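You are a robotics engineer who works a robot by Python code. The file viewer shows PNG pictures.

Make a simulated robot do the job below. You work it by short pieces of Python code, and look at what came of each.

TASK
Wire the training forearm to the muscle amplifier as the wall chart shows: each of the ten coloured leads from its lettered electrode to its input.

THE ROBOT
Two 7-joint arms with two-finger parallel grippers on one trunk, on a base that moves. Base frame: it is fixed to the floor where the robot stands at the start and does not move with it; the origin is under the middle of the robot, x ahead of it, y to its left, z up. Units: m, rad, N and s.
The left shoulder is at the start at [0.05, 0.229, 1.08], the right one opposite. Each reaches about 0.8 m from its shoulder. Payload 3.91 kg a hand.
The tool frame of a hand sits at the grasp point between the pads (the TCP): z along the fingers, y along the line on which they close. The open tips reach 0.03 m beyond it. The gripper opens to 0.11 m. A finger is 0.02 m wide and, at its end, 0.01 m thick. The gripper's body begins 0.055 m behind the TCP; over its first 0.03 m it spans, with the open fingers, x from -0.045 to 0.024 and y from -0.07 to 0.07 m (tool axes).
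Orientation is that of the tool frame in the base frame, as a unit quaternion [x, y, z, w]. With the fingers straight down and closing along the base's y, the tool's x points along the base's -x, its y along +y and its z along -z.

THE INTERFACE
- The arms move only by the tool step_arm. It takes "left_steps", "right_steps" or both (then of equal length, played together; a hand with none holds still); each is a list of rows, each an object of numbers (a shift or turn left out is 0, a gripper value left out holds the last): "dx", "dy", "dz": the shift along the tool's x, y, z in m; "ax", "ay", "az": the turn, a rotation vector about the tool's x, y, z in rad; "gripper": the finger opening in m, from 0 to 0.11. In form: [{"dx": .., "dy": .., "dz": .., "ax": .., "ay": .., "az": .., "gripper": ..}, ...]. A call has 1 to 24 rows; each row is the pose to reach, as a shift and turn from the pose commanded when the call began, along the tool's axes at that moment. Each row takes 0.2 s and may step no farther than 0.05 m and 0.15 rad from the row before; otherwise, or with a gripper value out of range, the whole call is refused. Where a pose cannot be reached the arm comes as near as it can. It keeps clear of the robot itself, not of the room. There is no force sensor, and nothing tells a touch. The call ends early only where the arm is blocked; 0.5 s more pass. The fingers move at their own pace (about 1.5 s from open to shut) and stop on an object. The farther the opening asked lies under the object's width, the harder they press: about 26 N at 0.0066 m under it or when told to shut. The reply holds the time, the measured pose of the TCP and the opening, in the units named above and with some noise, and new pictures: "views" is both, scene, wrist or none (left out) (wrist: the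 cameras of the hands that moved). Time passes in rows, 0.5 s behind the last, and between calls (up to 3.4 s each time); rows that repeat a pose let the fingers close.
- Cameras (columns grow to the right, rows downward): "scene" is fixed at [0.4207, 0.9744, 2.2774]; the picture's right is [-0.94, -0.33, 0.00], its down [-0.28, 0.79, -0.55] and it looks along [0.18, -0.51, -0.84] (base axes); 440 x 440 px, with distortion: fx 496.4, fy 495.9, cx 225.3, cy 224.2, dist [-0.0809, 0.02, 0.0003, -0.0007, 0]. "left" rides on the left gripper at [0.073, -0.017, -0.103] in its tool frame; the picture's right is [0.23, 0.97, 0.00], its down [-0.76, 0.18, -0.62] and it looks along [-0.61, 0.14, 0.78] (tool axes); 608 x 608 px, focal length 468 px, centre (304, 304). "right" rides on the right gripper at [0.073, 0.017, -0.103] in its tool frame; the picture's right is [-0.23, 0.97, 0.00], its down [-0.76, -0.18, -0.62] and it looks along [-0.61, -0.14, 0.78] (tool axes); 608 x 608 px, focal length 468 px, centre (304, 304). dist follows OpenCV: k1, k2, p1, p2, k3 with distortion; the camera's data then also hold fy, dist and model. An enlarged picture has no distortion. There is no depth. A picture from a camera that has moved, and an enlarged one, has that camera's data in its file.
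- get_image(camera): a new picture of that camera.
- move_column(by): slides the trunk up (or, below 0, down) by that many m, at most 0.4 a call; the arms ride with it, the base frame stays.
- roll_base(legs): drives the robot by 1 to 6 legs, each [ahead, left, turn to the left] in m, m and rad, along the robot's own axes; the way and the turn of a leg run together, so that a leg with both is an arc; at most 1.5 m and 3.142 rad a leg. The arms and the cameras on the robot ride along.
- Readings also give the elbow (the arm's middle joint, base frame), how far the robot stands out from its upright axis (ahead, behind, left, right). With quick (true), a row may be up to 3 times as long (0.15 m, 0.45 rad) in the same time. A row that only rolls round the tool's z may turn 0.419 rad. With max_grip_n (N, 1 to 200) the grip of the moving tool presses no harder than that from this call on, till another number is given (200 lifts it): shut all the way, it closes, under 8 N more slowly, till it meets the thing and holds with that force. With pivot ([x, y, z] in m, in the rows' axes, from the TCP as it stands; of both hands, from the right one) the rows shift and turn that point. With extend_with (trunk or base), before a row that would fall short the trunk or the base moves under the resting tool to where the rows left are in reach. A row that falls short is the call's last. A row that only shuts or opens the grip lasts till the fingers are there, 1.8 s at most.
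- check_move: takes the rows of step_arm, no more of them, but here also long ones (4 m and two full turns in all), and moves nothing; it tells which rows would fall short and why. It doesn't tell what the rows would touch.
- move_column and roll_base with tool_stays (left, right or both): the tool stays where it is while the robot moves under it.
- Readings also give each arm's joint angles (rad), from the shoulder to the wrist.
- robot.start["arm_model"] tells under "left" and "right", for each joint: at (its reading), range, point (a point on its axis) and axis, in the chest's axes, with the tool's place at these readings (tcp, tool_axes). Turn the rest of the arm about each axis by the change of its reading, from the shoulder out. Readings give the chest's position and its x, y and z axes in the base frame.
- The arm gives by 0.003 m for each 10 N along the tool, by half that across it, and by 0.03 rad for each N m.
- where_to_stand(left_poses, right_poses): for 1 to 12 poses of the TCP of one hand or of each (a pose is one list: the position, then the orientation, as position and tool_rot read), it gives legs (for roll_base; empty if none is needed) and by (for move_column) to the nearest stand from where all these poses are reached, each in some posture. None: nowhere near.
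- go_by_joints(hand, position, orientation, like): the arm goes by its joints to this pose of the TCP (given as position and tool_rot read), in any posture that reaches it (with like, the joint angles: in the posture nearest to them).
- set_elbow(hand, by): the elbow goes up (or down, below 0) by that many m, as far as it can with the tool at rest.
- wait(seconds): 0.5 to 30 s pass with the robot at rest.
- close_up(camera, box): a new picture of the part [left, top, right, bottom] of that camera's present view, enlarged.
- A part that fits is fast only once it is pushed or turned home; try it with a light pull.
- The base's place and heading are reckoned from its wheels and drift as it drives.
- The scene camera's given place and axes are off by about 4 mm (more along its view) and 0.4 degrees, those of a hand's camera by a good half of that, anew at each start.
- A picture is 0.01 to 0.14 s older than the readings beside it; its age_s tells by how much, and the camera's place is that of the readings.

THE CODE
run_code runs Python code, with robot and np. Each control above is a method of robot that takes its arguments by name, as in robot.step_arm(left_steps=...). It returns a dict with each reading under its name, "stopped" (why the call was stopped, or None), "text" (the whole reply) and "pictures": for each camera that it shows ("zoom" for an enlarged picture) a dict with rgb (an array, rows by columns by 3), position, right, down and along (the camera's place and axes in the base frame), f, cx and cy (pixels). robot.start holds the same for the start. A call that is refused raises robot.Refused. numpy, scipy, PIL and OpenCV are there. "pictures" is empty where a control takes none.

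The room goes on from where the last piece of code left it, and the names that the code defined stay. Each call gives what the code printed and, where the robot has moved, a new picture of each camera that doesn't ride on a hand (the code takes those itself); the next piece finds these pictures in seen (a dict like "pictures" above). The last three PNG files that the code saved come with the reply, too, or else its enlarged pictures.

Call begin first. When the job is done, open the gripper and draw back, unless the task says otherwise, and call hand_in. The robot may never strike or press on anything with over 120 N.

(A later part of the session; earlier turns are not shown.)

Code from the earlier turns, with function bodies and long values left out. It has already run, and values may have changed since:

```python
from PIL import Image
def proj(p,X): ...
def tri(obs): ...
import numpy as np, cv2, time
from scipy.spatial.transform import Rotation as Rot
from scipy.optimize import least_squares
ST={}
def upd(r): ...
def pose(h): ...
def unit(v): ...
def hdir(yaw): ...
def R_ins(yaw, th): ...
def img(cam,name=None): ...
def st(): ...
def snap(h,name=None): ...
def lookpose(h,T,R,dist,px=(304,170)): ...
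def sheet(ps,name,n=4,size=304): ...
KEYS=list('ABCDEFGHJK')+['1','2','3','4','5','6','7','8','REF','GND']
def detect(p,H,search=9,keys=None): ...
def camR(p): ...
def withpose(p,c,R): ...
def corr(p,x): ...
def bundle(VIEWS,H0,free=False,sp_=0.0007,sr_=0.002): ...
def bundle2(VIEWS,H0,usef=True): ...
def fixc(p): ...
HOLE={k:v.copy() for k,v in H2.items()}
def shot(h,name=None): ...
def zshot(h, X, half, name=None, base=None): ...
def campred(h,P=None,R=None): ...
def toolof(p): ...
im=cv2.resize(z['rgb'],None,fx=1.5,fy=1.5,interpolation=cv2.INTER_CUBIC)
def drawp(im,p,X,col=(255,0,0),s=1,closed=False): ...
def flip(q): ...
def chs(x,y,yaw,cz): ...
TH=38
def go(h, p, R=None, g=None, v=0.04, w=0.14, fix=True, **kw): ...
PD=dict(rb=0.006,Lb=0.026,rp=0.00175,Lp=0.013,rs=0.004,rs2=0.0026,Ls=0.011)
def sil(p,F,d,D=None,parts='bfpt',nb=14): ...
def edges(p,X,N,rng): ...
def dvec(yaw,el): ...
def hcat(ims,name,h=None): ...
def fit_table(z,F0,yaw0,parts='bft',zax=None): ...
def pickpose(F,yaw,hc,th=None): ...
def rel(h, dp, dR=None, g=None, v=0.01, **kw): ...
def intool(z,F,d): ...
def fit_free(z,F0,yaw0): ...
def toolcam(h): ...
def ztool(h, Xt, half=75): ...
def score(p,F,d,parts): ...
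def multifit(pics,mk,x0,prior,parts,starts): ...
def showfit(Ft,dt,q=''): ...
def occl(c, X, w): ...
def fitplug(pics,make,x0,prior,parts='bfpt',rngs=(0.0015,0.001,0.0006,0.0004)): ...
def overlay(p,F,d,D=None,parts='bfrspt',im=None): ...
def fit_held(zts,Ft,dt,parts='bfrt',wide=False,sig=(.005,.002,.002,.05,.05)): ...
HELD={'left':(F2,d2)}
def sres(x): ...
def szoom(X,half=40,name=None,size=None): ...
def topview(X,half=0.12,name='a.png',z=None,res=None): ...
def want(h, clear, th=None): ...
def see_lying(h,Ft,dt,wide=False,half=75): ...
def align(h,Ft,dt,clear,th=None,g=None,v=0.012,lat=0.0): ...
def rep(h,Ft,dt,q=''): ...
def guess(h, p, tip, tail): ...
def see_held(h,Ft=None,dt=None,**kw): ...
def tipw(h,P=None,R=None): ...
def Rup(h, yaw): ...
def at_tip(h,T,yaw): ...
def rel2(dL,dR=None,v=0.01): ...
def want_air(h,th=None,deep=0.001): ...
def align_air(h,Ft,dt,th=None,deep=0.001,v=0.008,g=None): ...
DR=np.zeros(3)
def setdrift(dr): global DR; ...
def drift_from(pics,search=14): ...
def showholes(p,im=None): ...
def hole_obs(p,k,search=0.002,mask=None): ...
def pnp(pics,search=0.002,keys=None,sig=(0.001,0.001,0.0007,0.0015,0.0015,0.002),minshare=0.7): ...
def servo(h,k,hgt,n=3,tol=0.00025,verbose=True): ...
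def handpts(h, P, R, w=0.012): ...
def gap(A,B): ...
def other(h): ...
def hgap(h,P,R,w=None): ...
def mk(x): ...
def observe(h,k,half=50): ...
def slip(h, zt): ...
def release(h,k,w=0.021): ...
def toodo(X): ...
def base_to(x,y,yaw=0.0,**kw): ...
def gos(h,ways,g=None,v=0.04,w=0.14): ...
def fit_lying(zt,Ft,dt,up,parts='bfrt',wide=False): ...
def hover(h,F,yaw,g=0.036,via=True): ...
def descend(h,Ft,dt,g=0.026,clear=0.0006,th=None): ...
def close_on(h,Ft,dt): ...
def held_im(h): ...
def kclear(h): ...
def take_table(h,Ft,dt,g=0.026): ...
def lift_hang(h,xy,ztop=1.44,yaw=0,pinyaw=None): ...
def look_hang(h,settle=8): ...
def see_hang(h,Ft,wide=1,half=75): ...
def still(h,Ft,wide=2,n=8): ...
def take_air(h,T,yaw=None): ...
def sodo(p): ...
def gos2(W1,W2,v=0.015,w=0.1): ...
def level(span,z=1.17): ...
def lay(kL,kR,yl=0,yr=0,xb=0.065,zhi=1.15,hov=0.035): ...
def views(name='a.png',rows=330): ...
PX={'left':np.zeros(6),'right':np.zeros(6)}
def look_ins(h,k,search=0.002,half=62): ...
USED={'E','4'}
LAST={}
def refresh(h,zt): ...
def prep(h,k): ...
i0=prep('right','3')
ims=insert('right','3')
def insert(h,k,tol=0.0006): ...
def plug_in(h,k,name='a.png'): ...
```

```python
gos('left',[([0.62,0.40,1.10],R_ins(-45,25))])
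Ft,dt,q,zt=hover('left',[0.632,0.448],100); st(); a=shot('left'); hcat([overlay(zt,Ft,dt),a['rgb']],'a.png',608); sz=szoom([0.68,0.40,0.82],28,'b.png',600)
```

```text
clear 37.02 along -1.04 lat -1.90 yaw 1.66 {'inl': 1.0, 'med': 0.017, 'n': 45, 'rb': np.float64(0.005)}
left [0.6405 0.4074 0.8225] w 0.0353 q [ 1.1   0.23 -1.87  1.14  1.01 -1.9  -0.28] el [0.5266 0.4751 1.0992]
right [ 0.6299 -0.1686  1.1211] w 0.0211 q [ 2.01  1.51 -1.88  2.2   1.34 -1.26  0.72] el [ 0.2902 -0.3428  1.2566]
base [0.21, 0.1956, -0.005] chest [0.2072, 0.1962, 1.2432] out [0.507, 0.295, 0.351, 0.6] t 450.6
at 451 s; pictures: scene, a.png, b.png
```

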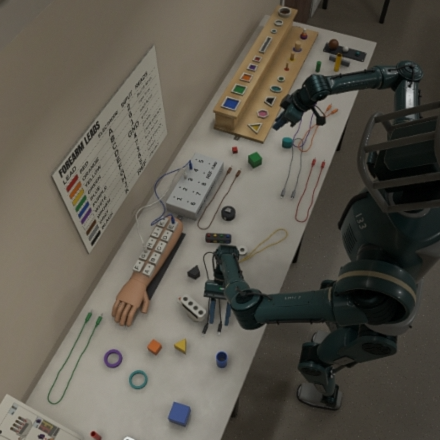

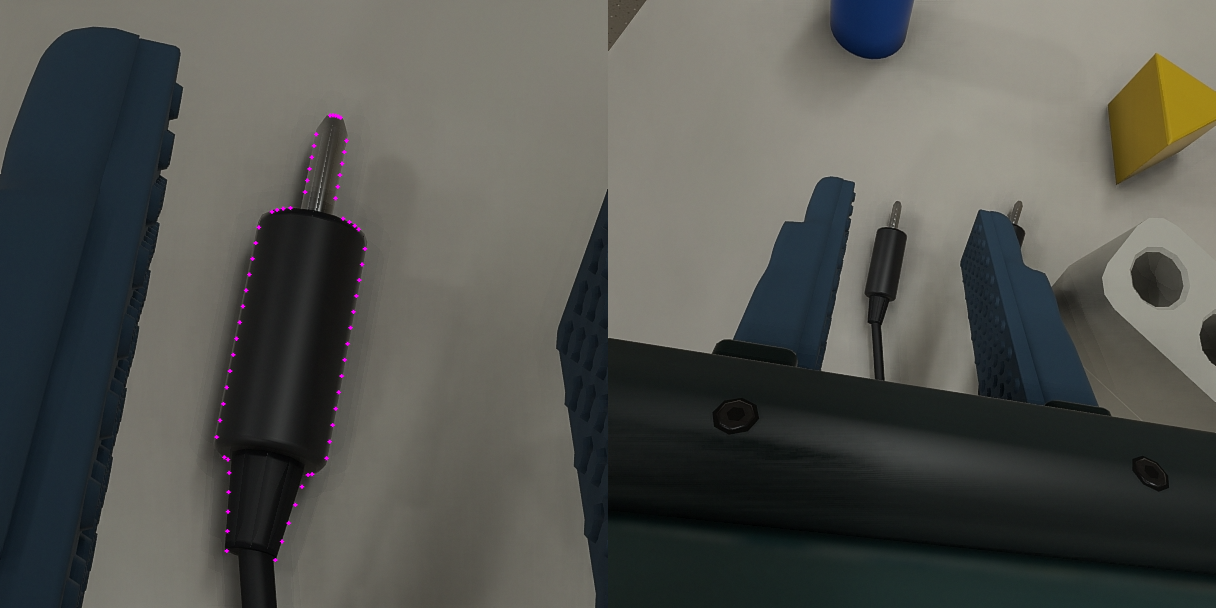

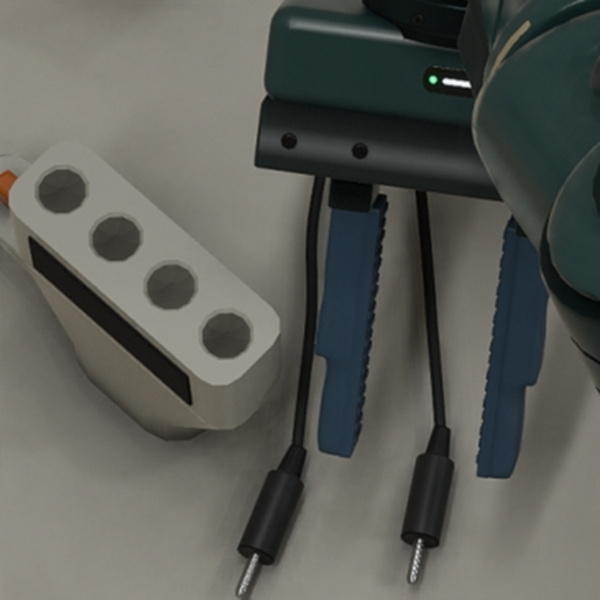

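```python
X,e=tri([(a,1157-608,278),(sodo(sz),226*440/600,335*440/600)]); print(X,e)
P,R=pose('left'); P=P-[0,0,0.037]; print('rail end',P+R@[0.024,0.053,-0.055],P+R@[-0.024,0.053,-0.055],P+R@[0.024,-0.053,-0.055])
c=np.array([P+R@[x,y,-0.055] for x in(-0.024,0,0.024) for y in(-0.053,0.053)]); dmin=np.linalg.norm((c-X)[:,:2],axis=1).min(); print(dmin)
if dmin>0.032:
    ims=take_table('left',Ft,dt); hcat(ims,'a.png',400)
```

```text
[0.697  0.4249 0.8345] [0.0006, 0.0006]
rail end [0.6977 0.3888 0.8384] [0.7032 0.3599 0.8005] [0.5935 0.3695 0.8381]
0.03612829140040202
clear 13.85 along -0.20 lat 0.05 yaw 0.08 ({'inl': 1.0, 'med': 0.06, 'n': 45, 'rb': np.float64(0.082)}, np.float64(10.4))
clear 3.34 along 0.66 lat 0.15 yaw -0.14 ({'inl': 1.0, 'med': 0.056, 'n': 45, 'rb': np.float64(0.08)}, np.float64(-0.2))
clear 1.66 along 0.52 lat -0.27 yaw -0.09 ({'inl': 0.98, 'med': 0.054, 'n': 45, 'rb': np.float64(0.076)}, np.float64(-1.3))
clear 1.34 along 0.39 lat -0.33 yaw -0.22 ({'inl': 0.98, 'med': 0.051, 'n': 45, 'rb': np.float64(0.069)}, np.float64(-1.5))
depth scale 0.99
clear 0.12 along -0.24 lat -0.39 yaw -0.10 {'inl': 0.98, 'med': 0.056, 'n': 45, 'rb': np.float64(0.078)}
width 0.0107
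left slip (np.float64(-0.01), np.float64(0.02), 1.0)
at 455 s; pictures: scene, a.png
```

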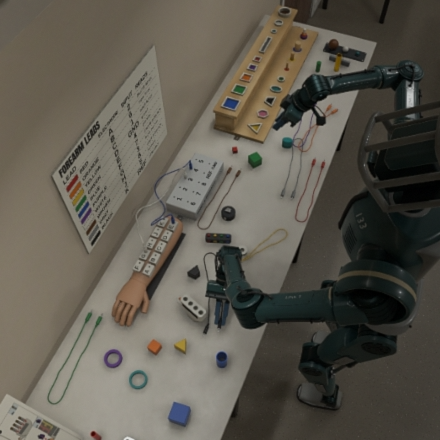

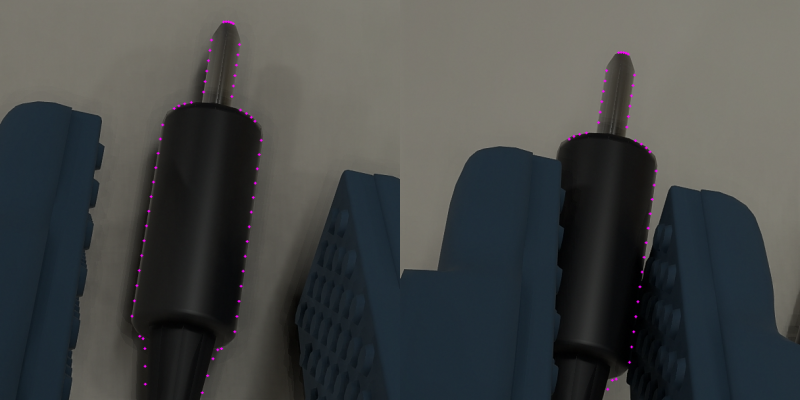

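```python
def look_hang(h,settle=16):
    o=other(h); T=tipw(o); s=1 if h=='left' else -1; Fw=np.array([T[0]+0.02,T[1],T[2]-0.495])
    yaw=-s*25; R=R_ins(yaw,TH); Fd,dd,up=want_air(h); P=Fw-R@Fd-0.11*hdir(yaw)
    go(h,P,R,g=0.1); upd(robot.wait(seconds=settle))
    a=shot(h); sz=szoom(Fw,30); hcat([a['rgb'],sz['rgb']],'a.png',608); return a,sz
lift_hang('left',np.array([0.635,0.38])); base_to(0.17,0.2,tool_stays='left')
a,sz=look_hang('right'); st(); szoom([0.7,0.33,0.78],50,'b.png',500)
```

```text
left [0.6153 0.3873 1.4888] w 0.0107 q [ 2.48  0.62 -1.5   1.44  1.75 -1.81  0.85] el [0.3835 0.592  1.4539]
right [0.54   0.3335 0.9827] w 0.1005 q [ 1.5  -0.07 -1.89  1.86  0.72 -1.32  1.71] el [0.5216 0.008  1.2156]
base [0.1687, 0.2031, -0.008] chest [0.1689, 0.2017, 1.2462] out [0.473, 0.295, 0.457, 0.295] t 485.9
at 486 s; pictures: scene, a.png, b.png
```

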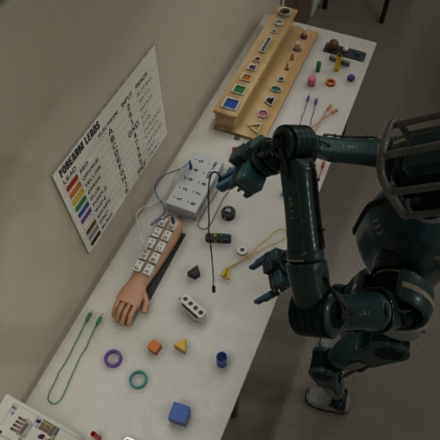

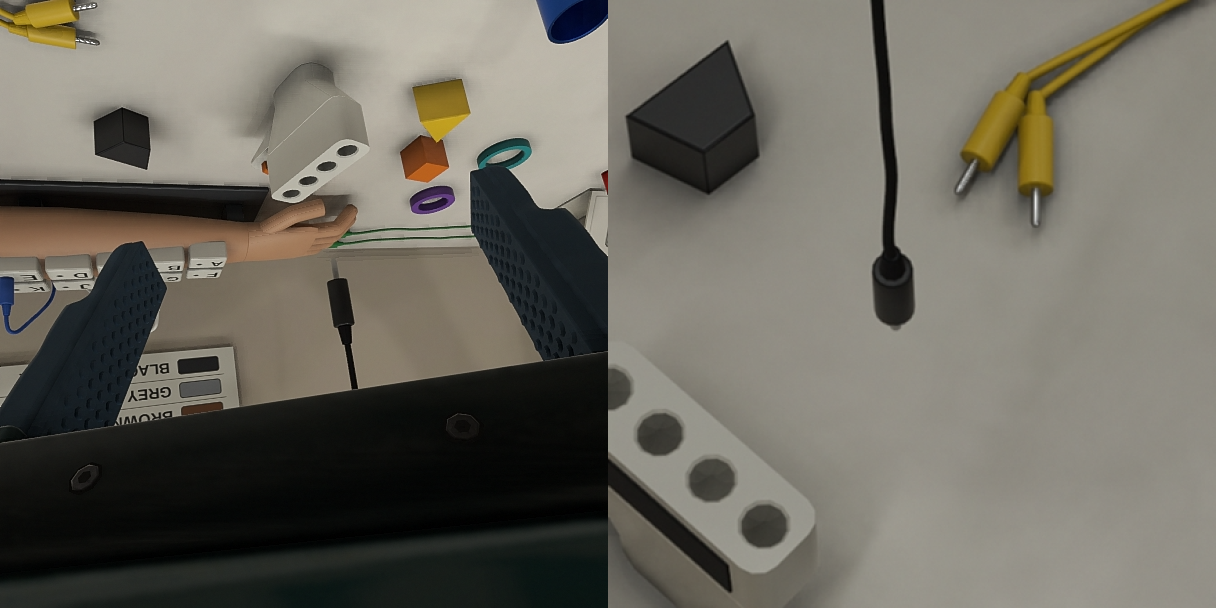

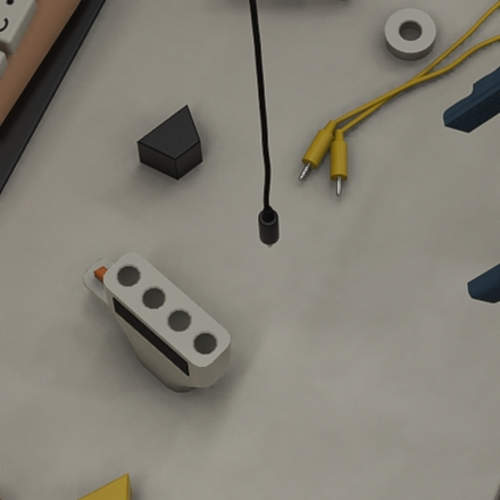

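```python
def hang_at(a,sz,pa,ps):
    T,e=tri([(a,*pa),(sodo(sz),(ps[0]-608)*440/608,ps[1]*440/608)]); print(T,e); return T
T=hang_at(a,sz,(335,258),(895,331))
ims=take_air('right',T); hcat(ims,'a.png',330)
level(0.27); base_to(0.28,0.02); st(); szoom([0.85,0.05,0.95],75,'b.png',600)
```

```text
[0.664  0.3905 0.928 ] [0.0004, 0.0004]
F [-23.24  -1.05  61.72] theta 37.77 side 0.05 tip [-14.98  -1.04  72.39] {'inl': 1.0, 'med': 0.025, 'n': 45, 'rb': 0.04}
F [ 7.96 -0.16 41.24] theta 37.71 side 0.03 tip [16.22 -0.16 51.92] {'inl': 1.0, 'med': 0.023, 'n': 45, 'rb': 0.035}
F [ 7.31 -0.11 40.42] theta 37.71 side 0.03 tip [15.56 -0.1  51.1 ] {'inl': 1.0, 'med': 0.02, 'n': 45, 'rb': 0.037}
width 0.0109
right slip (np.float64(-0.08), np.float64(-0.3), 1.0)
left [0.7228 0.1599 1.2198] w 0.0107 q [ 2.11  0.78 -1.7   2.2   1.38 -1.45  1.44] el [0.5376 0.4509 1.3669]
right [ 0.7216 -0.1093  1.2183] w 0.0109 q [ 1.98  0.74 -1.56  2.19  1.32 -1.54  1.44] el [ 0.552  -0.4032  1.3427]
base [0.2838, 0.0253, -0.008] chest [0.2811, 0.0216, 1.2483] out [0.467, 0.295, 0.494, 0.483] t 502.3
at 502 s; pictures: scene, a.png, b.png
```

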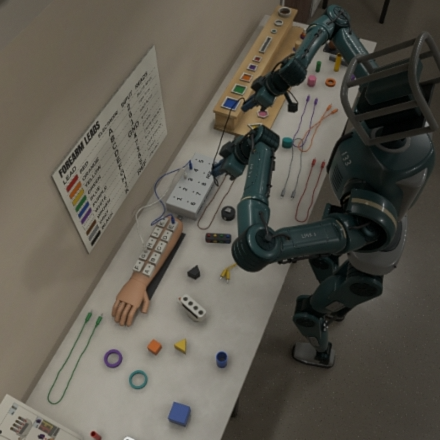

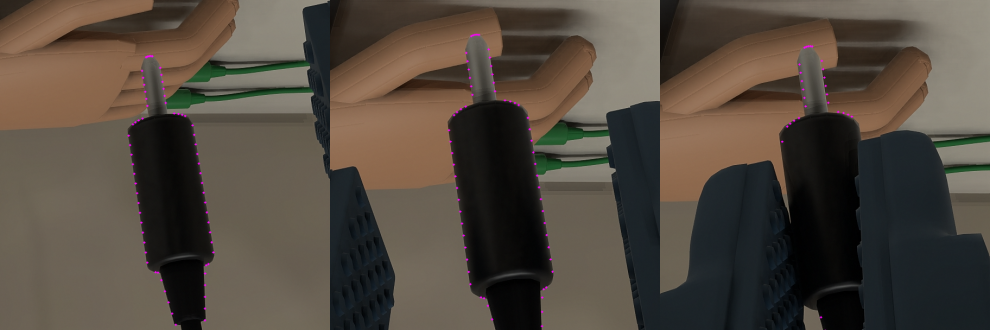

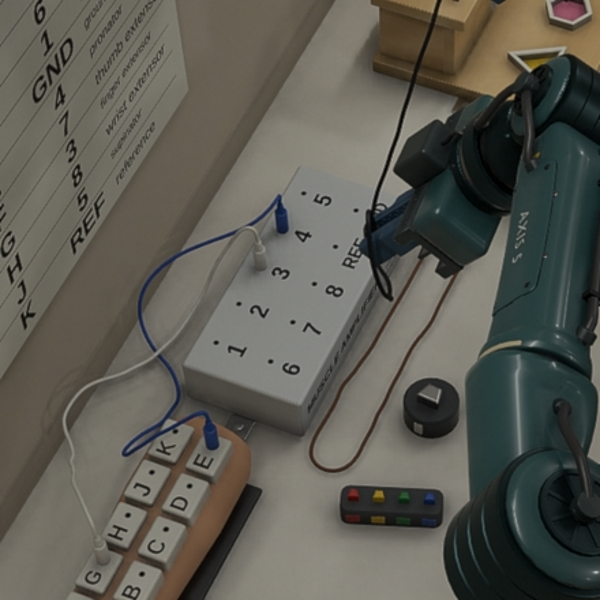

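```python
def lay(kL,kR,xb=0.055,zhi=1.14,zl=0.97,zr=0.94,yl=0,yr=0,dyl=0,dyr=0):
    A,B=HOLE[kL]+[0,dyl,0],HOLE[kR]+[0,dyr,0]; back=lambda y:0.945+0.06*(y+0.06)-0.02*(y>0.1)+xb+DR[0]
    gos2([at_tip('left',[back(A[1]),A[1],zhi],0)],[at_tip('right',[back(B[1]),B[1],zhi],0)]); upd(robot.wait(seconds=1.5))
    W1=[at_tip('left',[back(A[1]),A[1],zl],yl/2),at_tip('left',[A[0],A[1],zl],yl)]; W2=[at_tip('right',[back(B[1]),B[1],zr],yr/2),at_tip('right',[B[0],B[1],zr-0.01],yr)]
    gos2(W1,W2,v=0.01)
def over(h,k,yaw=0,hgt=0.035):
    T=tipw(h); gos(h,[at_tip(h,[HOLE[k][0],HOLE[k][1],max(T[2],HOLE[k][2]+hgt)],yaw),at_tip(h,HOLE[k]+[0,0,hgt],yaw)],v=0.012,w=0.1)
    a=shot(h); return a
def regist(a,search=25):
    a['det']=detect(a,HOLE,search,[q for q in KEYS if q not in USED]); x0=DR.copy()
    def res(x):
        setdrift(x); return np.r_[np.concatenate([(proj(a,HOLE[k])[0]-uv)/1.5 for k,uv in a['det'].items()]),(x-x0)/[.02,.02,.002]]
    if a['det']: s=least_squares(res,x0,loss='cauchy',x_scale=.001); setdrift(s.x); print('drift',DR,list(a['det']),'rms',round(np.sqrt(np.mean(s.fun[:-3]**2))*1.5,2))
    else: print('no holes found')
def show(a,name='a.png',X=None):
    sz=szoom([0.95,0.08,0.85] if X is None else X,60); hcat([showholes(a)[:400][::-1,::-1],sz['rgb']],name,520)
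lay('K','REF'); a=over('right','REF'); regist(a); show(a)
```

```text
drift [-0.0007 -0.0071 -0.0041] ['8', 'REF', 'GND'] rms 0.26
at 518 s; pictures: scene, a.png
```

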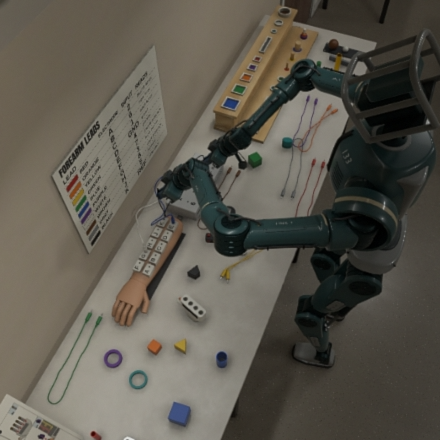

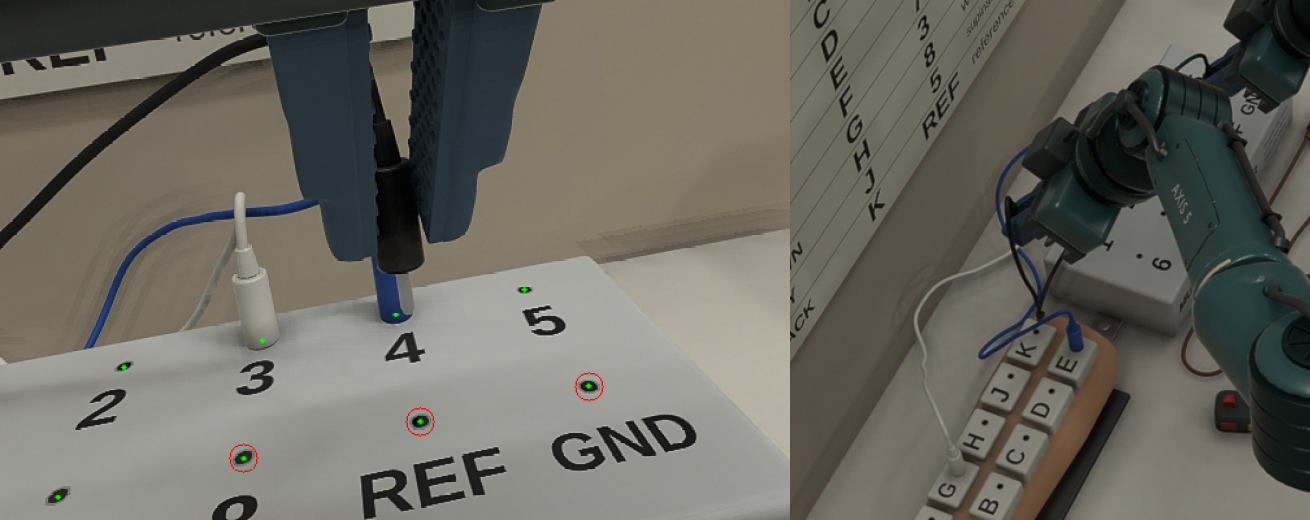

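```python
AIM=0.0005
def servo(h,k,hgt,n=3,tol=0.00025,verbose=True):
    for i in range(n+1):
        e,dw,z,zt,info=look_ins(h,k); R=pose(h)[1]; e=e-AIM*unit(R[:,2]*[1,1,0])
        if verbose: print('tip-hole mm',np.round(e*1000,2),info)
        if not info: hcat([showholes(LAST[h][0]),overlay(zt,*HELD[h])],'a.png'); raise RuntimeError('no holes seen')
        if (np.linalg.norm(e[:2])<tol and abs(e[2]-hgt)<0.0006) or i==n: break
        rel(h,np.array([0,0,hgt])-e,v=0.008)
    return e,z,zt
plug_in('right','REF')
go('right',pose('right')[0]+[-0.05,-0.02,0.08],v=0.02); go('right',[0.76,-0.2,1.05],R_ins(35,30))
b=shot('right'); Image.fromarray(b['rgb'][:400][::-1,::-1]).save('b.png')
```

```text
[-1.94 -0.51 35.05] {'seen': ['2', '5', '7', '8', 'REF', 'GND'], 'x': array([-0.03,  0.  , -0.02, -1.83,  0.25,  1.5 ]), 'rms': 0.029, 'rad': np.float64(2.24)}
right refresh [ 0.69 -0.46 -1.74] {'inl': 0.75, 'med': 0.059, 'n': 28}
REF start [-0.2  0.3  2.1] | -3.4>-2.6 (1.5,-0.3) n5 s-0.2 | -8.4>-7.1 (2.2,-0.4) n4 s-0.2 | -11.4>-8.9 (2.2,-0.4) n4 s-0.2 | -14.4>-10.3 (2.2,-0.3) n4 s-0.2 | -17.4>-13.7 (2.1,-0.3) n4 s-0.4 | -19.0>-14.7 (2.1,-0.3) n4 s0.1 | -20.6>-15.0 (2.1,-0.3) n4 s-0.2 | pull -15.0
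at 532 s; pictures: scene, a.png, b.png
```

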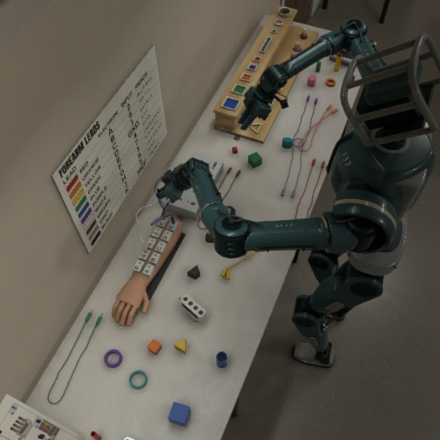

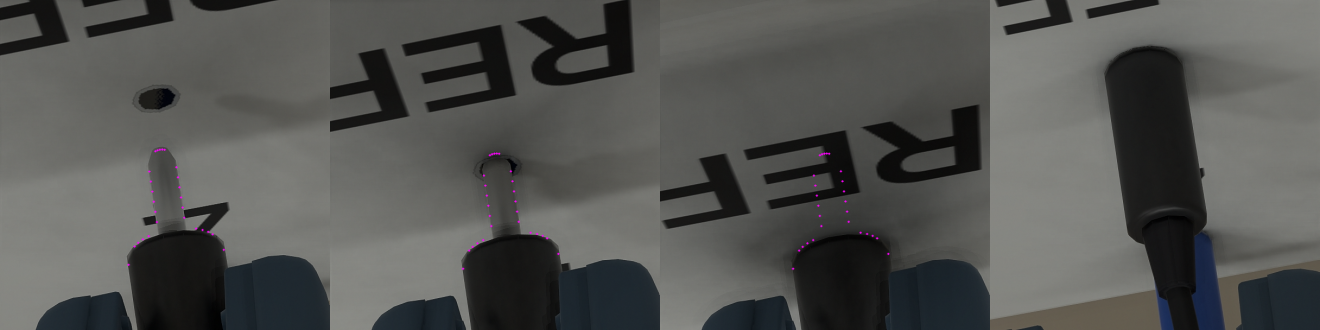

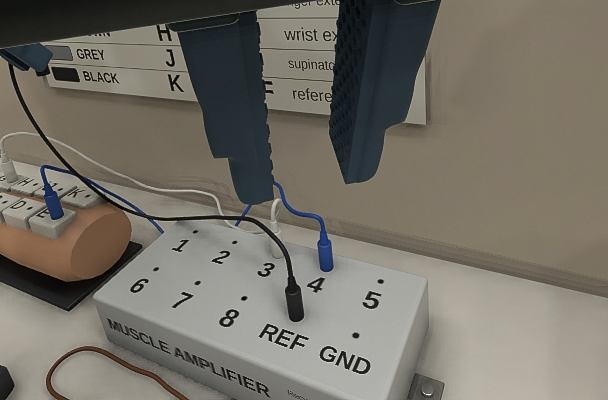

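```python
def cmask(p,col):
    hsv=cv2.cvtColor(np.ascontiguousarray(p['rgb']),cv2.COLOR_RGB2HSV).astype(int); H,S,V=hsv[...,0],hsv[...,1],hsv[...,2]
    m={'blue':(H>105)&(H<122)&(S>150)&(V>35),'black':(V<42)&(S<90),'red':((H<4)|(H>174))&(S>150)&(V>40),'yellow':(H>19)&(H<30)&(S>170)&(V>50),'orange':(H>7)&(H<17)&(S>190)&(V>70),'purple':(H>125)&(H<150)&(S>90),'green':(H>55)&(H<80)&(S>110),'brown':(H>5)&(H<16)&(S>130)&(V<100)}[col]
    return cv2.dilate(m.astype(np.uint8),np.ones((5,5),np.uint8))>0
def carve(pics,col,box,res=0.002):
    G=np.stack(np.meshgrid(*[np.arange(a,b,res) for a,b in box],indexing='ij'),-1).reshape(-1,3)
    for p in pics:
        m=cmask(p,col); uv=np.round(proj(p,G)).astype(int); H,W=m.shape; ok=(uv[:,0]>=0)&(uv[:,0]<W)&(uv[:,1]>=0)&(uv[:,1]<H)
        ok[ok]=m[uv[ok,1],uv[ok,0]]; G=G[ok]
    return G
def plot3(sets,name='a.png',xr=(0.84,1.08),yr=(-0.22,0.40)):
    import matplotlib; matplotlib.use('Agg'); import matplotlib.pyplot as plt
    fig,ax=plt.subplots(figsize=(11,11*(xr[1]-xr[0])/(yr[1]-yr[0])+0.3))
    for G in sets: sc=ax.scatter(G[:,1],G[:,0],c=G[:,2],s=6,vmin=0.80,vmax=0.96,cmap='jet')
    for k in KEYS: ax.plot(HOLE[k][1],HOLE[k][0],'ko',mfc='k' if k in USED else 'w'); ax.text(HOLE[k][1]-.004,HOLE[k][0],k)
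    ax.set_xlim(yr[1],yr[0]); ax.set_ylim(*xr); ax.set_aspect('equal'); plt.colorbar(sc,shrink=0.7); fig.tight_layout(); fig.savefig(name,dpi=90); plt.close(fig)
go('right',[0.80,-0.03,1.03],R_ins(60,25)); b2=shot('right'); sz=sodo(szoom([0.95,0.12,0.85],40))
G=carve([b2,sz],'blue',[(0.87,1.06),(0.05,0.26),(0.77,0.96)]); print(len(G))
try: plot3([G],'a.png',yr=(-0.05,0.3))
except Exception as ex: print(ex)
hcat([showholes(b2)[:400][::-1,::-1],sz['rgb']],'b.png',520)
```

```text
2794
No module named 'matplotlib'
at 533 s; pictures: scene, b.png
```

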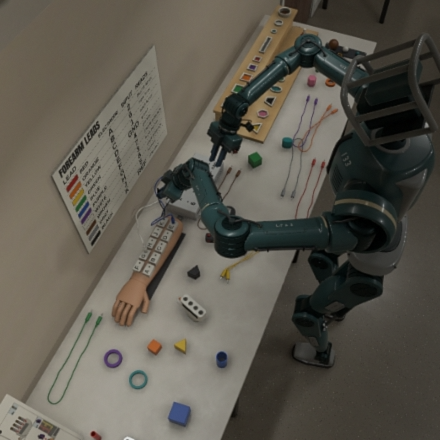

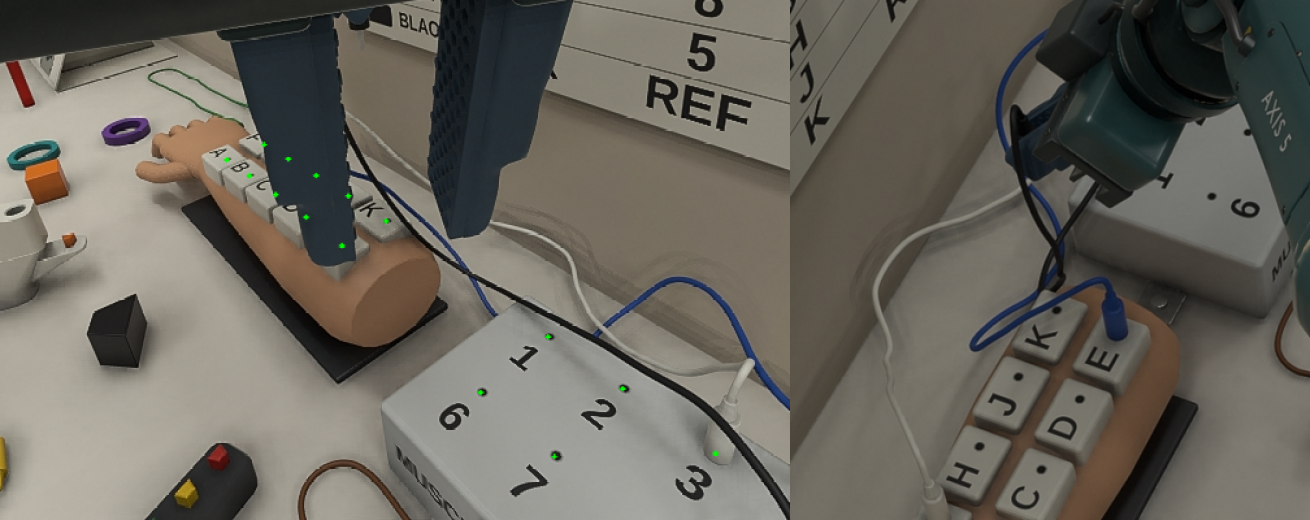

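```python
def plot3(sets,name='a.png',xr=(0.84,1.08),yr=(-0.22,0.40),res=0.0005):
    im=np.full((int((xr[1]-xr[0])/res),int((yr[1]-yr[0])/res),3),255,np.uint8); px=lambda X:(int((yr[1]-X[1])/res),int((xr[1]-X[0])/res))
    cm=cv2.applyColorMap(np.arange(256,dtype=np.uint8)[None],cv2.COLORMAP_JET)[0][:,::-1]; col=lambda z:tuple(int(c) for c in cm[int(np.clip((z-0.80)/0.16,0,1)*255)])
    for G in sets:
        for X in G[np.argsort(G[:,2])]: cv2.circle(im,px(X),2,col(X[2]),-1)
    for k in KEYS:
        c=px(HOLE[k]); cv2.circle(im,c,int(0.006/res),(0,0,0),3 if k in USED else 1); cv2.putText(im,k,(c[0]+14,c[1]+5),0,0.5,(0,0,0),1)
    for i,z in enumerate(np.arange(0.80,0.961,0.02)): cv2.putText(im,'%.2f'%z,(5+i*50,15),0,0.5,col(z),2)
    if name: Image.fromarray(im).save(name)
    return im
def viewfrom(h,T,yaw,th,dist=0.3,px=(304,100),g=0.11):
    R=R_ins(yaw,th); P=lookpose(h,T,R,dist,px); gp=hgap(h,P,R,g)
    if gp<0.02: raise RuntimeError('too close %.3f'%gp)
    go(h,P,R,g=g); upd(robot.wait(seconds=0.6)); return shot(h)
b2=viewfrom('right',[0.94,0.17,0.88],55,35,0.36,(304,120))
G=carve([b2,sz],'blue',[(0.87,1.06),(0.05,0.26),(0.77,0.96)]); im=plot3([G],None,yr=(-0.02,0.3))
hcat([showholes(b2)[:330][::-1,::-1],im],'a.png',450)
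```

```text
Traceback (most recent call last):
  File "code88", line 16, in <module>
    b2=viewfrom('right',[0.94,0.17,0.88],55,35,0.36,(304,120))
  File "code88", line 14, in viewfrom
    if gp<0.02: raise RuntimeError('too close %.3f'%gp)
                ^^^^^^^^^^^^^^^^^^^^^^^^^^^^^^^^^^^^^^^
RuntimeError: too close 0.017
at 533 s; pictures: none, as the robot has not moved
```

```python
b2=viewfrom('right',[0.94,0.17,0.88],68,35,0.38,(304,120))
G=carve([b2,sz],'blue',[(0.87,1.06),(0.05,0.26),(0.77,0.96)]); im=plot3([G],None,yr=(-0.02,0.3))
hcat([showholes(b2)[:330][::-1,::-1],im],'a.png',450)
```

```text
at 536 s; pictures: scene, a.png
```

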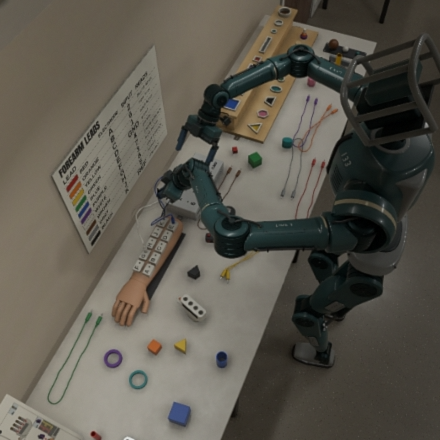

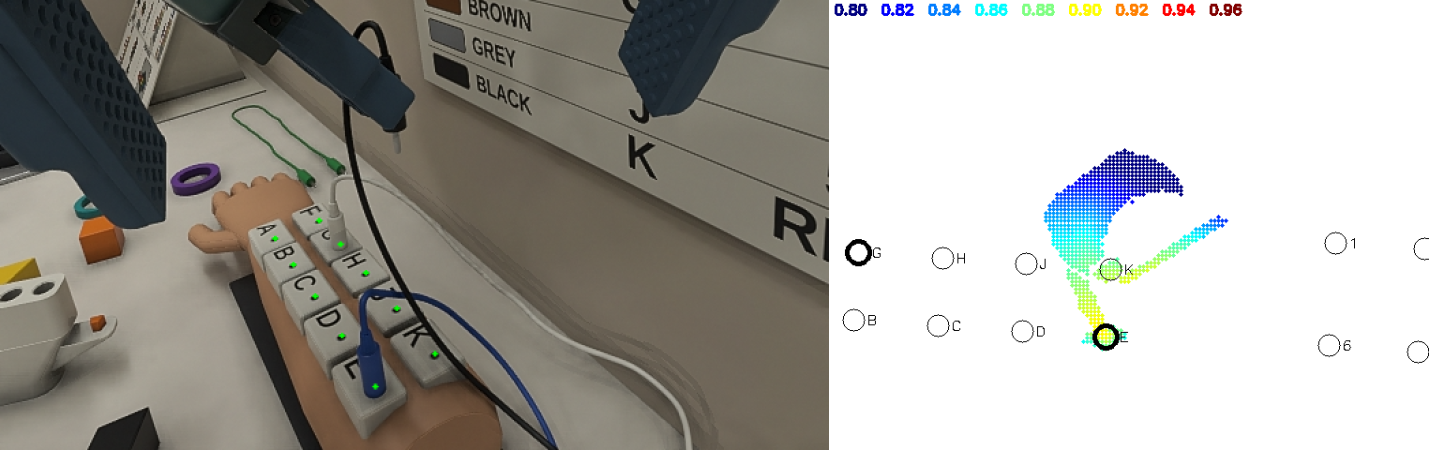

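```python
go('right',[0.72,-0.3,1.12],R_ins(20,30),g=0.05)
T=tipw('left'); gos('left',[at_tip('left',[T[0]+0.02,T[1]-0.01,T[2]+0.02],25),at_tip('left',[T[0]+0.02,T[1]-0.015,T[2]],55)],v=0.012,w=0.08)
a=over('left','K',55,0.05); regist(a); show(a); st()
```

```text
drift [-0.0015 -0.0069 -0.0041] ['B', 'C', 'J'] rms 0.11
left [0.9247 0.1324 0.9471] w 0.0107 q [ 1.41 -0.05 -1.9   0.69  1.06 -1.4   1.88] el [0.636  0.2166 1.1925]
right [ 0.7198 -0.3006  1.1188] w 0.0505 q [ 1.88  1.43 -1.77  2.14  1.47 -1.14  0.39] el [ 0.3873 -0.5098  1.2615]
base [0.2839, 0.0251, -0.008] chest [0.2804, 0.0227, 1.247] out [0.681, 0.295, 0.295, 0.597] t 542.9
at 543 s; pictures: scene, a.png
```

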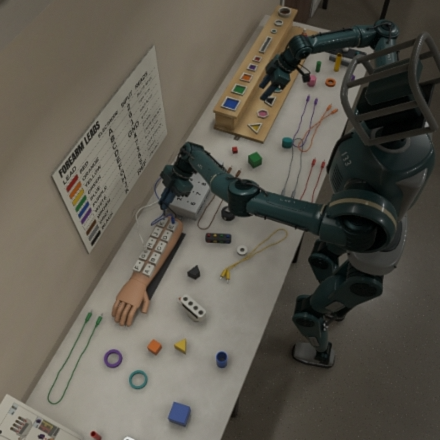

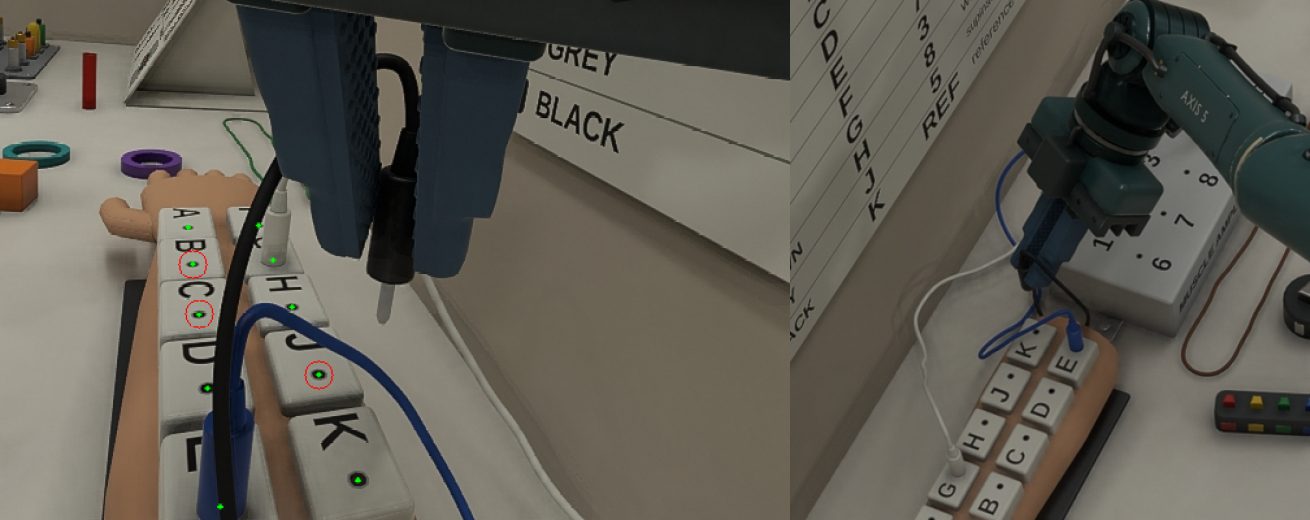

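```python
def plug_in(h,k,name='a.png',w=0.021):
    i0=prep(h,k); ims=insert(h,k); ims.append(release(h,k,w)); USED.add(k); hcat([i0]+ims[1:],name,330)
plug_in('left','K',w=0.018)
a=shot('left'); show(a,'b.png')
```

```text
[-0.39 -1.9  49.47] {'seen': ['A', 'B', 'C', 'H', 'J', 'K', 'Jz'], 'x': array([-0.36, -0.32,  0.1 ,  0.62,  0.35, -1.55]), 'rms': 0.022, 'rad': np.float64(2.13)}
left refresh [0.09 0.26 6.94] {'inl': 1.0, 'med': 0.031, 'n': 31}
K start [0.4 0.3 2.1] | -3.4>-2.9 (-0.1,0.2) n1 s0.0 | -8.4>-5.5 (0.5,0.2) n0 s-0.1 | -13.4>-9.0 (0.0,-0.2) n1 s-0.1 | -16.4>-11.8 (-0.3,-0.3) n0 s-0.1 | -19.4>-13.2 (-0.2,1.1) n0 s-0.1 | -21.0>-13.3 (-0.1,1.1) n0 s-0.1 | -22.6>-14.3 (0.2,-0.3) n2 s-0.1 | -24.2>-14.2 (0.2,-0.4) n1 s-0.1 | pull -14.6
at 556 s; pictures: scene, a.png, b.png
```

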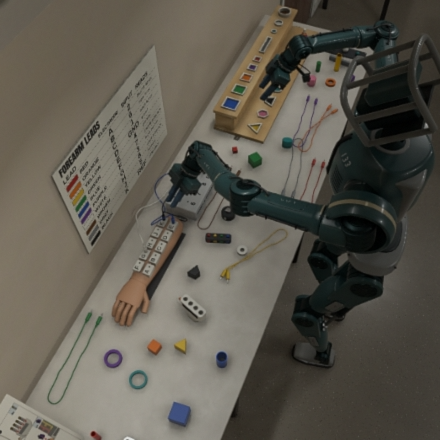

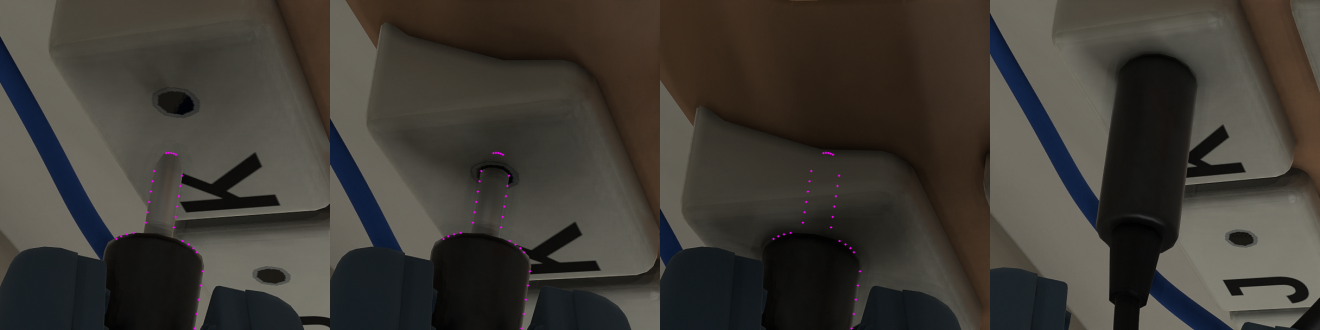

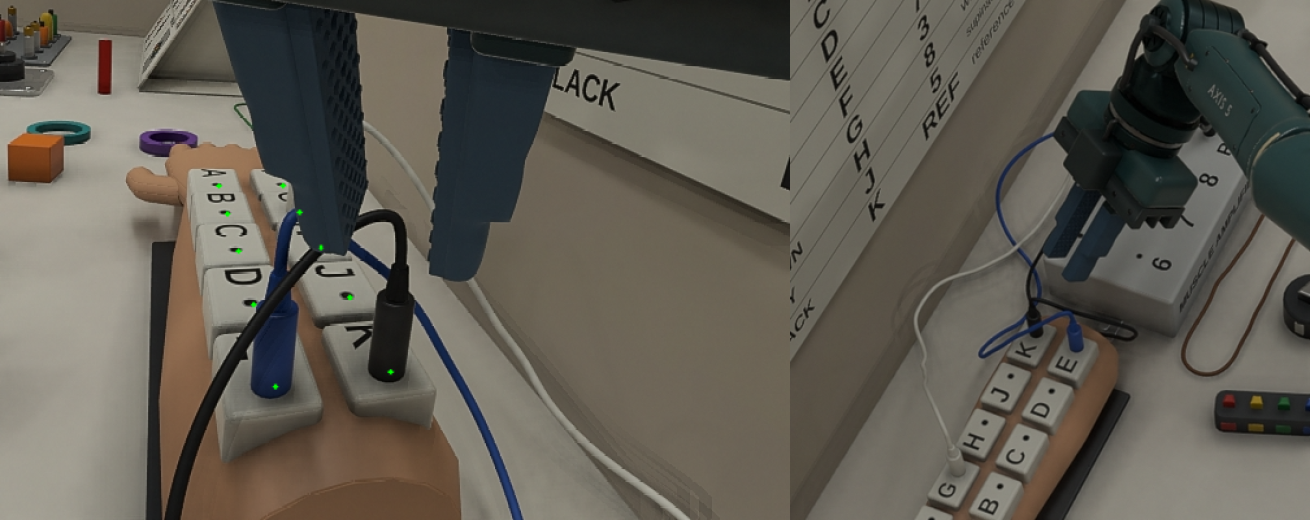

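```python
def backoff(h,up=0.09):
    P,R=pose(h); go(h,P-0.03*R[:,2]+[0,0,up],v=0.015)
def park():
    bx,by,bh=ST['robot x, y, heading']
    for h,s in(('left',1),('right',-1)): go(h,[bx+0.40,by+s*0.33,1.14],R_ins(0,30),g=0.05)
def overview(name='a.png'):
    szoom([0.93,0.09,0.85],66,name,880)
backoff('left'); park(); overview()
```

```text
at 561 s; pictures: scene, a.png
```

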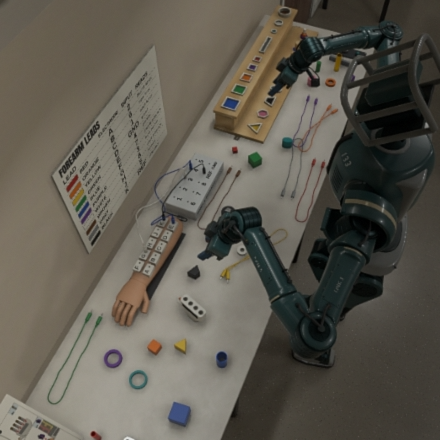

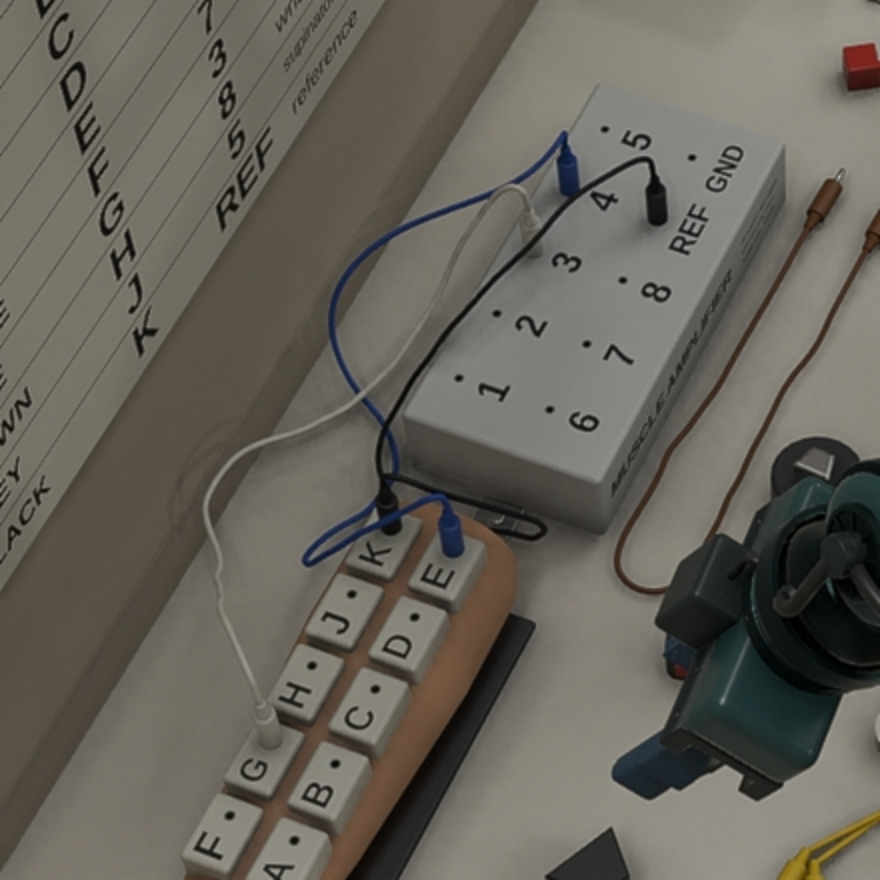

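```python
base_to(0.10,-0.08); go('right',[0.45,-0.52,1.14],R_ins(0,30)); topview([0.52,-0.3],0.11,'a.png')
```

```text
at 564 s; pictures: scene, a.png
```

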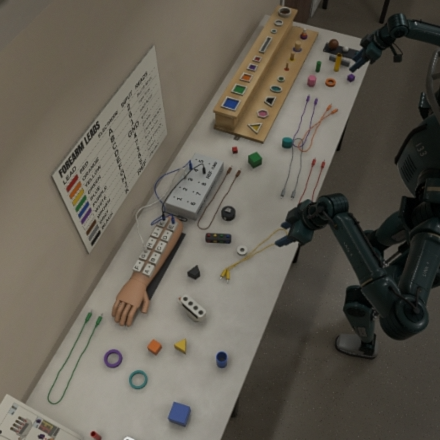

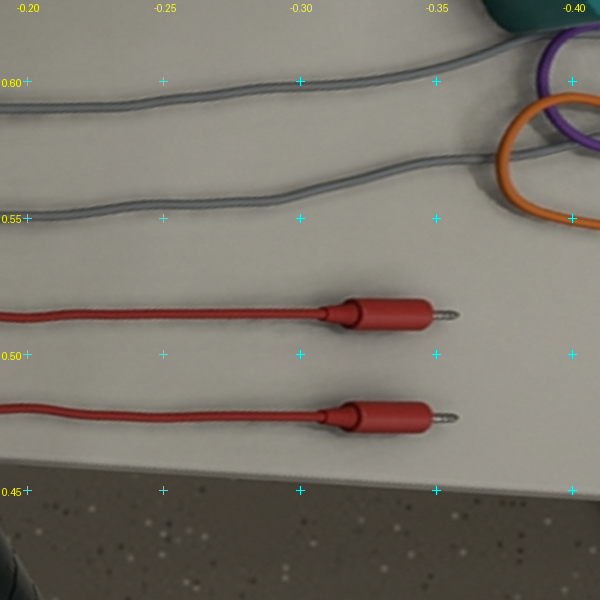

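```python
Ft,dt,q,zt=hover('right',[0.4765,-0.3447],-90)
if q['inl']<0.8: hcat([overlay(zt,Ft,dt)],'a.png'); raise RuntimeError('poor')
ims=take_table('right',Ft,dt); hcat(ims,'b.png',300)
lift_hang('right',np.array([0.55,-0.26])); a,sz=look_hang('left'); st()
```

```text
clear 36.72 along -2.74 lat -5.03 yaw 0.76 {'inl': 1.0, 'med': 0.036, 'n': 45, 'rb': np.float64(0.034)}
clear 13.77 along -0.94 lat 0.94 yaw -0.25 ({'inl': 1.0, 'med': 0.033, 'n': 45, 'rb': np.float64(0.057)}, np.float64(12.4))
clear 2.35 along 0.48 lat -0.78 yaw 0.23 ({'inl': 1.0, 'med': 0.027, 'n': 45, 'rb': np.float64(0.047)}, np.float64(1.3))
clear 1.39 along 0.55 lat -0.56 yaw 0.27 ({'inl': 1.0, 'med': 0.025, 'n': 45, 'rb': np.float64(0.047)}, np.float64(0.4))
clear 0.26 along 0.44 lat -0.30 yaw 0.27 ({'inl': 1.0, 'med': 0.024, 'n': 45, 'rb': np.float64(0.048)}, np.float64(-0.7))
clear 0.29 along 0.47 lat -0.27 yaw 0.28 ({'inl': 1.0, 'med': 0.027, 'n': 45, 'rb': np.float64(0.05)}, np.float64(-0.8))
depth scale 0.9979
clear 0.00 along 0.33 lat -0.25 yaw 0.30 {'inl': 1.0, 'med': 0.028, 'n': 45, 'rb': np.float64(0.048)}
width 0.0103
right slip (np.float64(0.84), np.float64(-0.09), 1.0)
left [ 0.4547 -0.2043  0.9808] w 0.1006 q [ 1.48 -0.03 -1.86  1.95  0.7  -1.4   1.73] el [0.456  0.1161 1.2044]
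right [ 0.5296 -0.2622  1.4907] w 0.0107 q [ 2.51  0.6  -1.5   1.45  1.78 -1.81  0.89] el [ 0.3022 -0.4727  1.4558]
base [0.0986, -0.0818, -0.012] chest [0.0988, -0.0845, 1.2387] out [0.458, 0.295, 0.295, 0.453] t 604.6
at 605 s; pictures: scene, b.png, a.png
```

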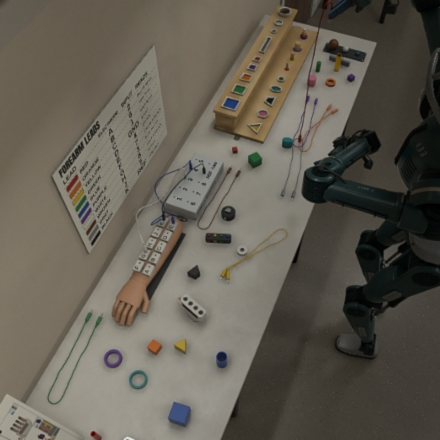

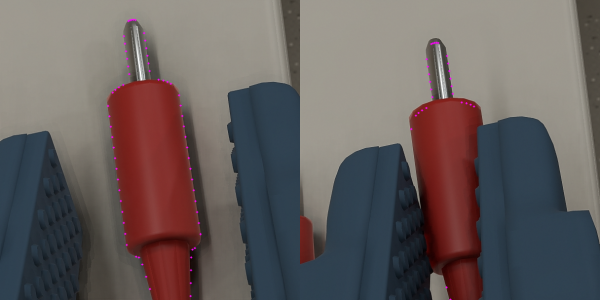

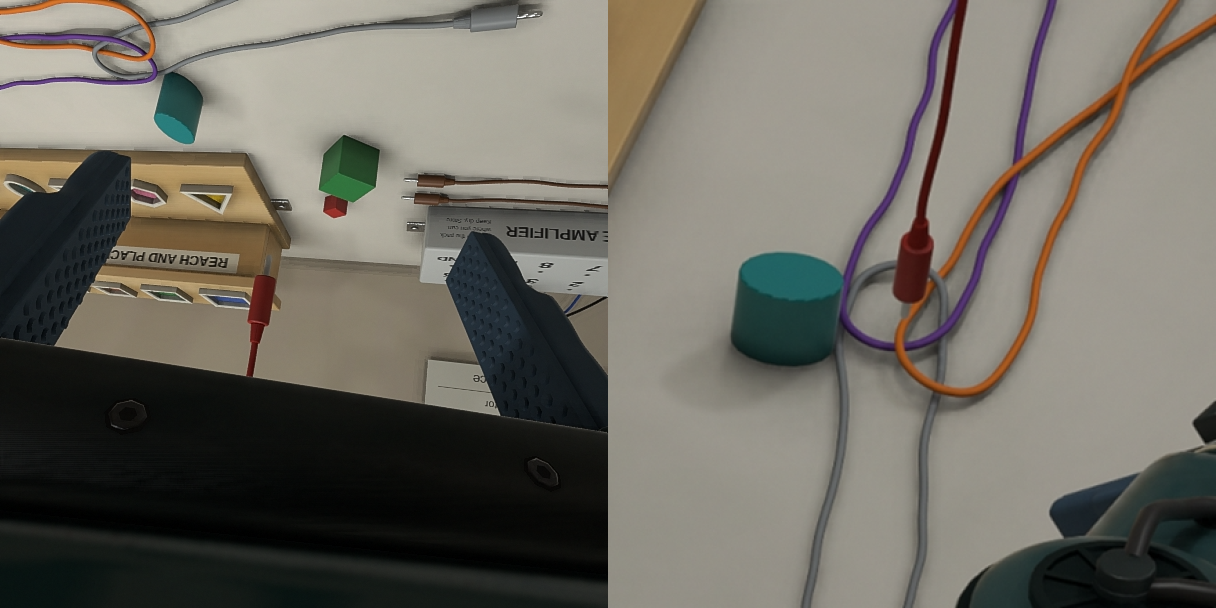

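```python
def refresh(h,zt,sa=0.0003,sp=0.05):
    F,d=HELD[h]; lat=np.array([0,1.,0]); n=unit(np.cross(lat,d)); C=F-0.020*d
    def mk(x):
        d2=unit(d+x[2]*lat+x[3]*n); return C+x[0]*d+x[1]*lat+0.020*d2,d2,PD
    x,q=multifit([zt],mk,np.zeros(4),lambda x:x/[sa,.0004,.008,sp],'Bfpt',[np.zeros(4),np.array([0.0003,0,0,0.03]),np.array([0,0,0,-0.04])]); print(h,'refresh ax %.2f lat %.2f side %.2f pivot %.2f'%(x[0]*1000,x[1]*1000,np.degrees(x[2]),np.degrees(x[3])),q)
    if q['inl']>0.7 and abs(x[0])<0.0015 and abs(x[1])<0.0008 and abs(x[3])<0.12: HELD[h]=mk(x)[:2]
    else: print('   not taken')
def held_im(h):
    F,d=HELD[h]; z,zt=ztool(h,F-0.002*d,62); zt['occ']=ST[h+'_width']; refresh(h,zt,0.001,0.015); return overlay(zt,*HELD[h])
F,d=HELD['right']; HELD['right']=(F+0.00084*d+[0,-0.00009,0],d)
T=hang_at(a,sz,(268,256),(906,318))
ims=take_air('left',T); hcat(ims,'a.png',330)
level(0.35); base_to(0.10,0.165); base_to(0.28,0.165); st(); szoom([0.85,0.15,0.95],75,'b.png',600)
```

```text
[ 0.572  -0.2614  0.9318] [0.0007, 0.0007]
F [-21.83  -0.49  69.15] theta 37.94 side 0.01 tip [-13.53  -0.48  79.8 ] {'inl': 1.0, 'med': 0.032, 'n': 45, 'rb': 0.03}
F [ 7.14 -1.52 40.23] theta 37.83 side -0.18 tip [15.42 -1.56 50.89] {'inl': 0.98, 'med': 0.033, 'n': 45, 'rb': 0.032}
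width 0.0109
left refresh ax -0.19 lat 0.24 side -0.97 pivot 0.29 {'inl': 1.0, 'med': 0.03, 'n': 31}
left [0.7151 0.3428 1.2175] w 0.0108 q [ 1.95  0.93 -1.51  2.24  1.32 -1.54  1.32] el [0.5141 0.6271 1.3155]
right [ 0.7142 -0.0068  1.2206] w 0.0107 q [ 2.14  0.88 -1.72  2.22  1.39 -1.44  1.35] el [ 0.5028 -0.2914  1.354 ]
base [0.2797, 0.1622, -0.006] chest [0.2758, 0.1649, 1.2431] out [0.465, 0.295, 0.525, 0.517] t 623.1
at 623 s; pictures: scene, a.png, b.png
```

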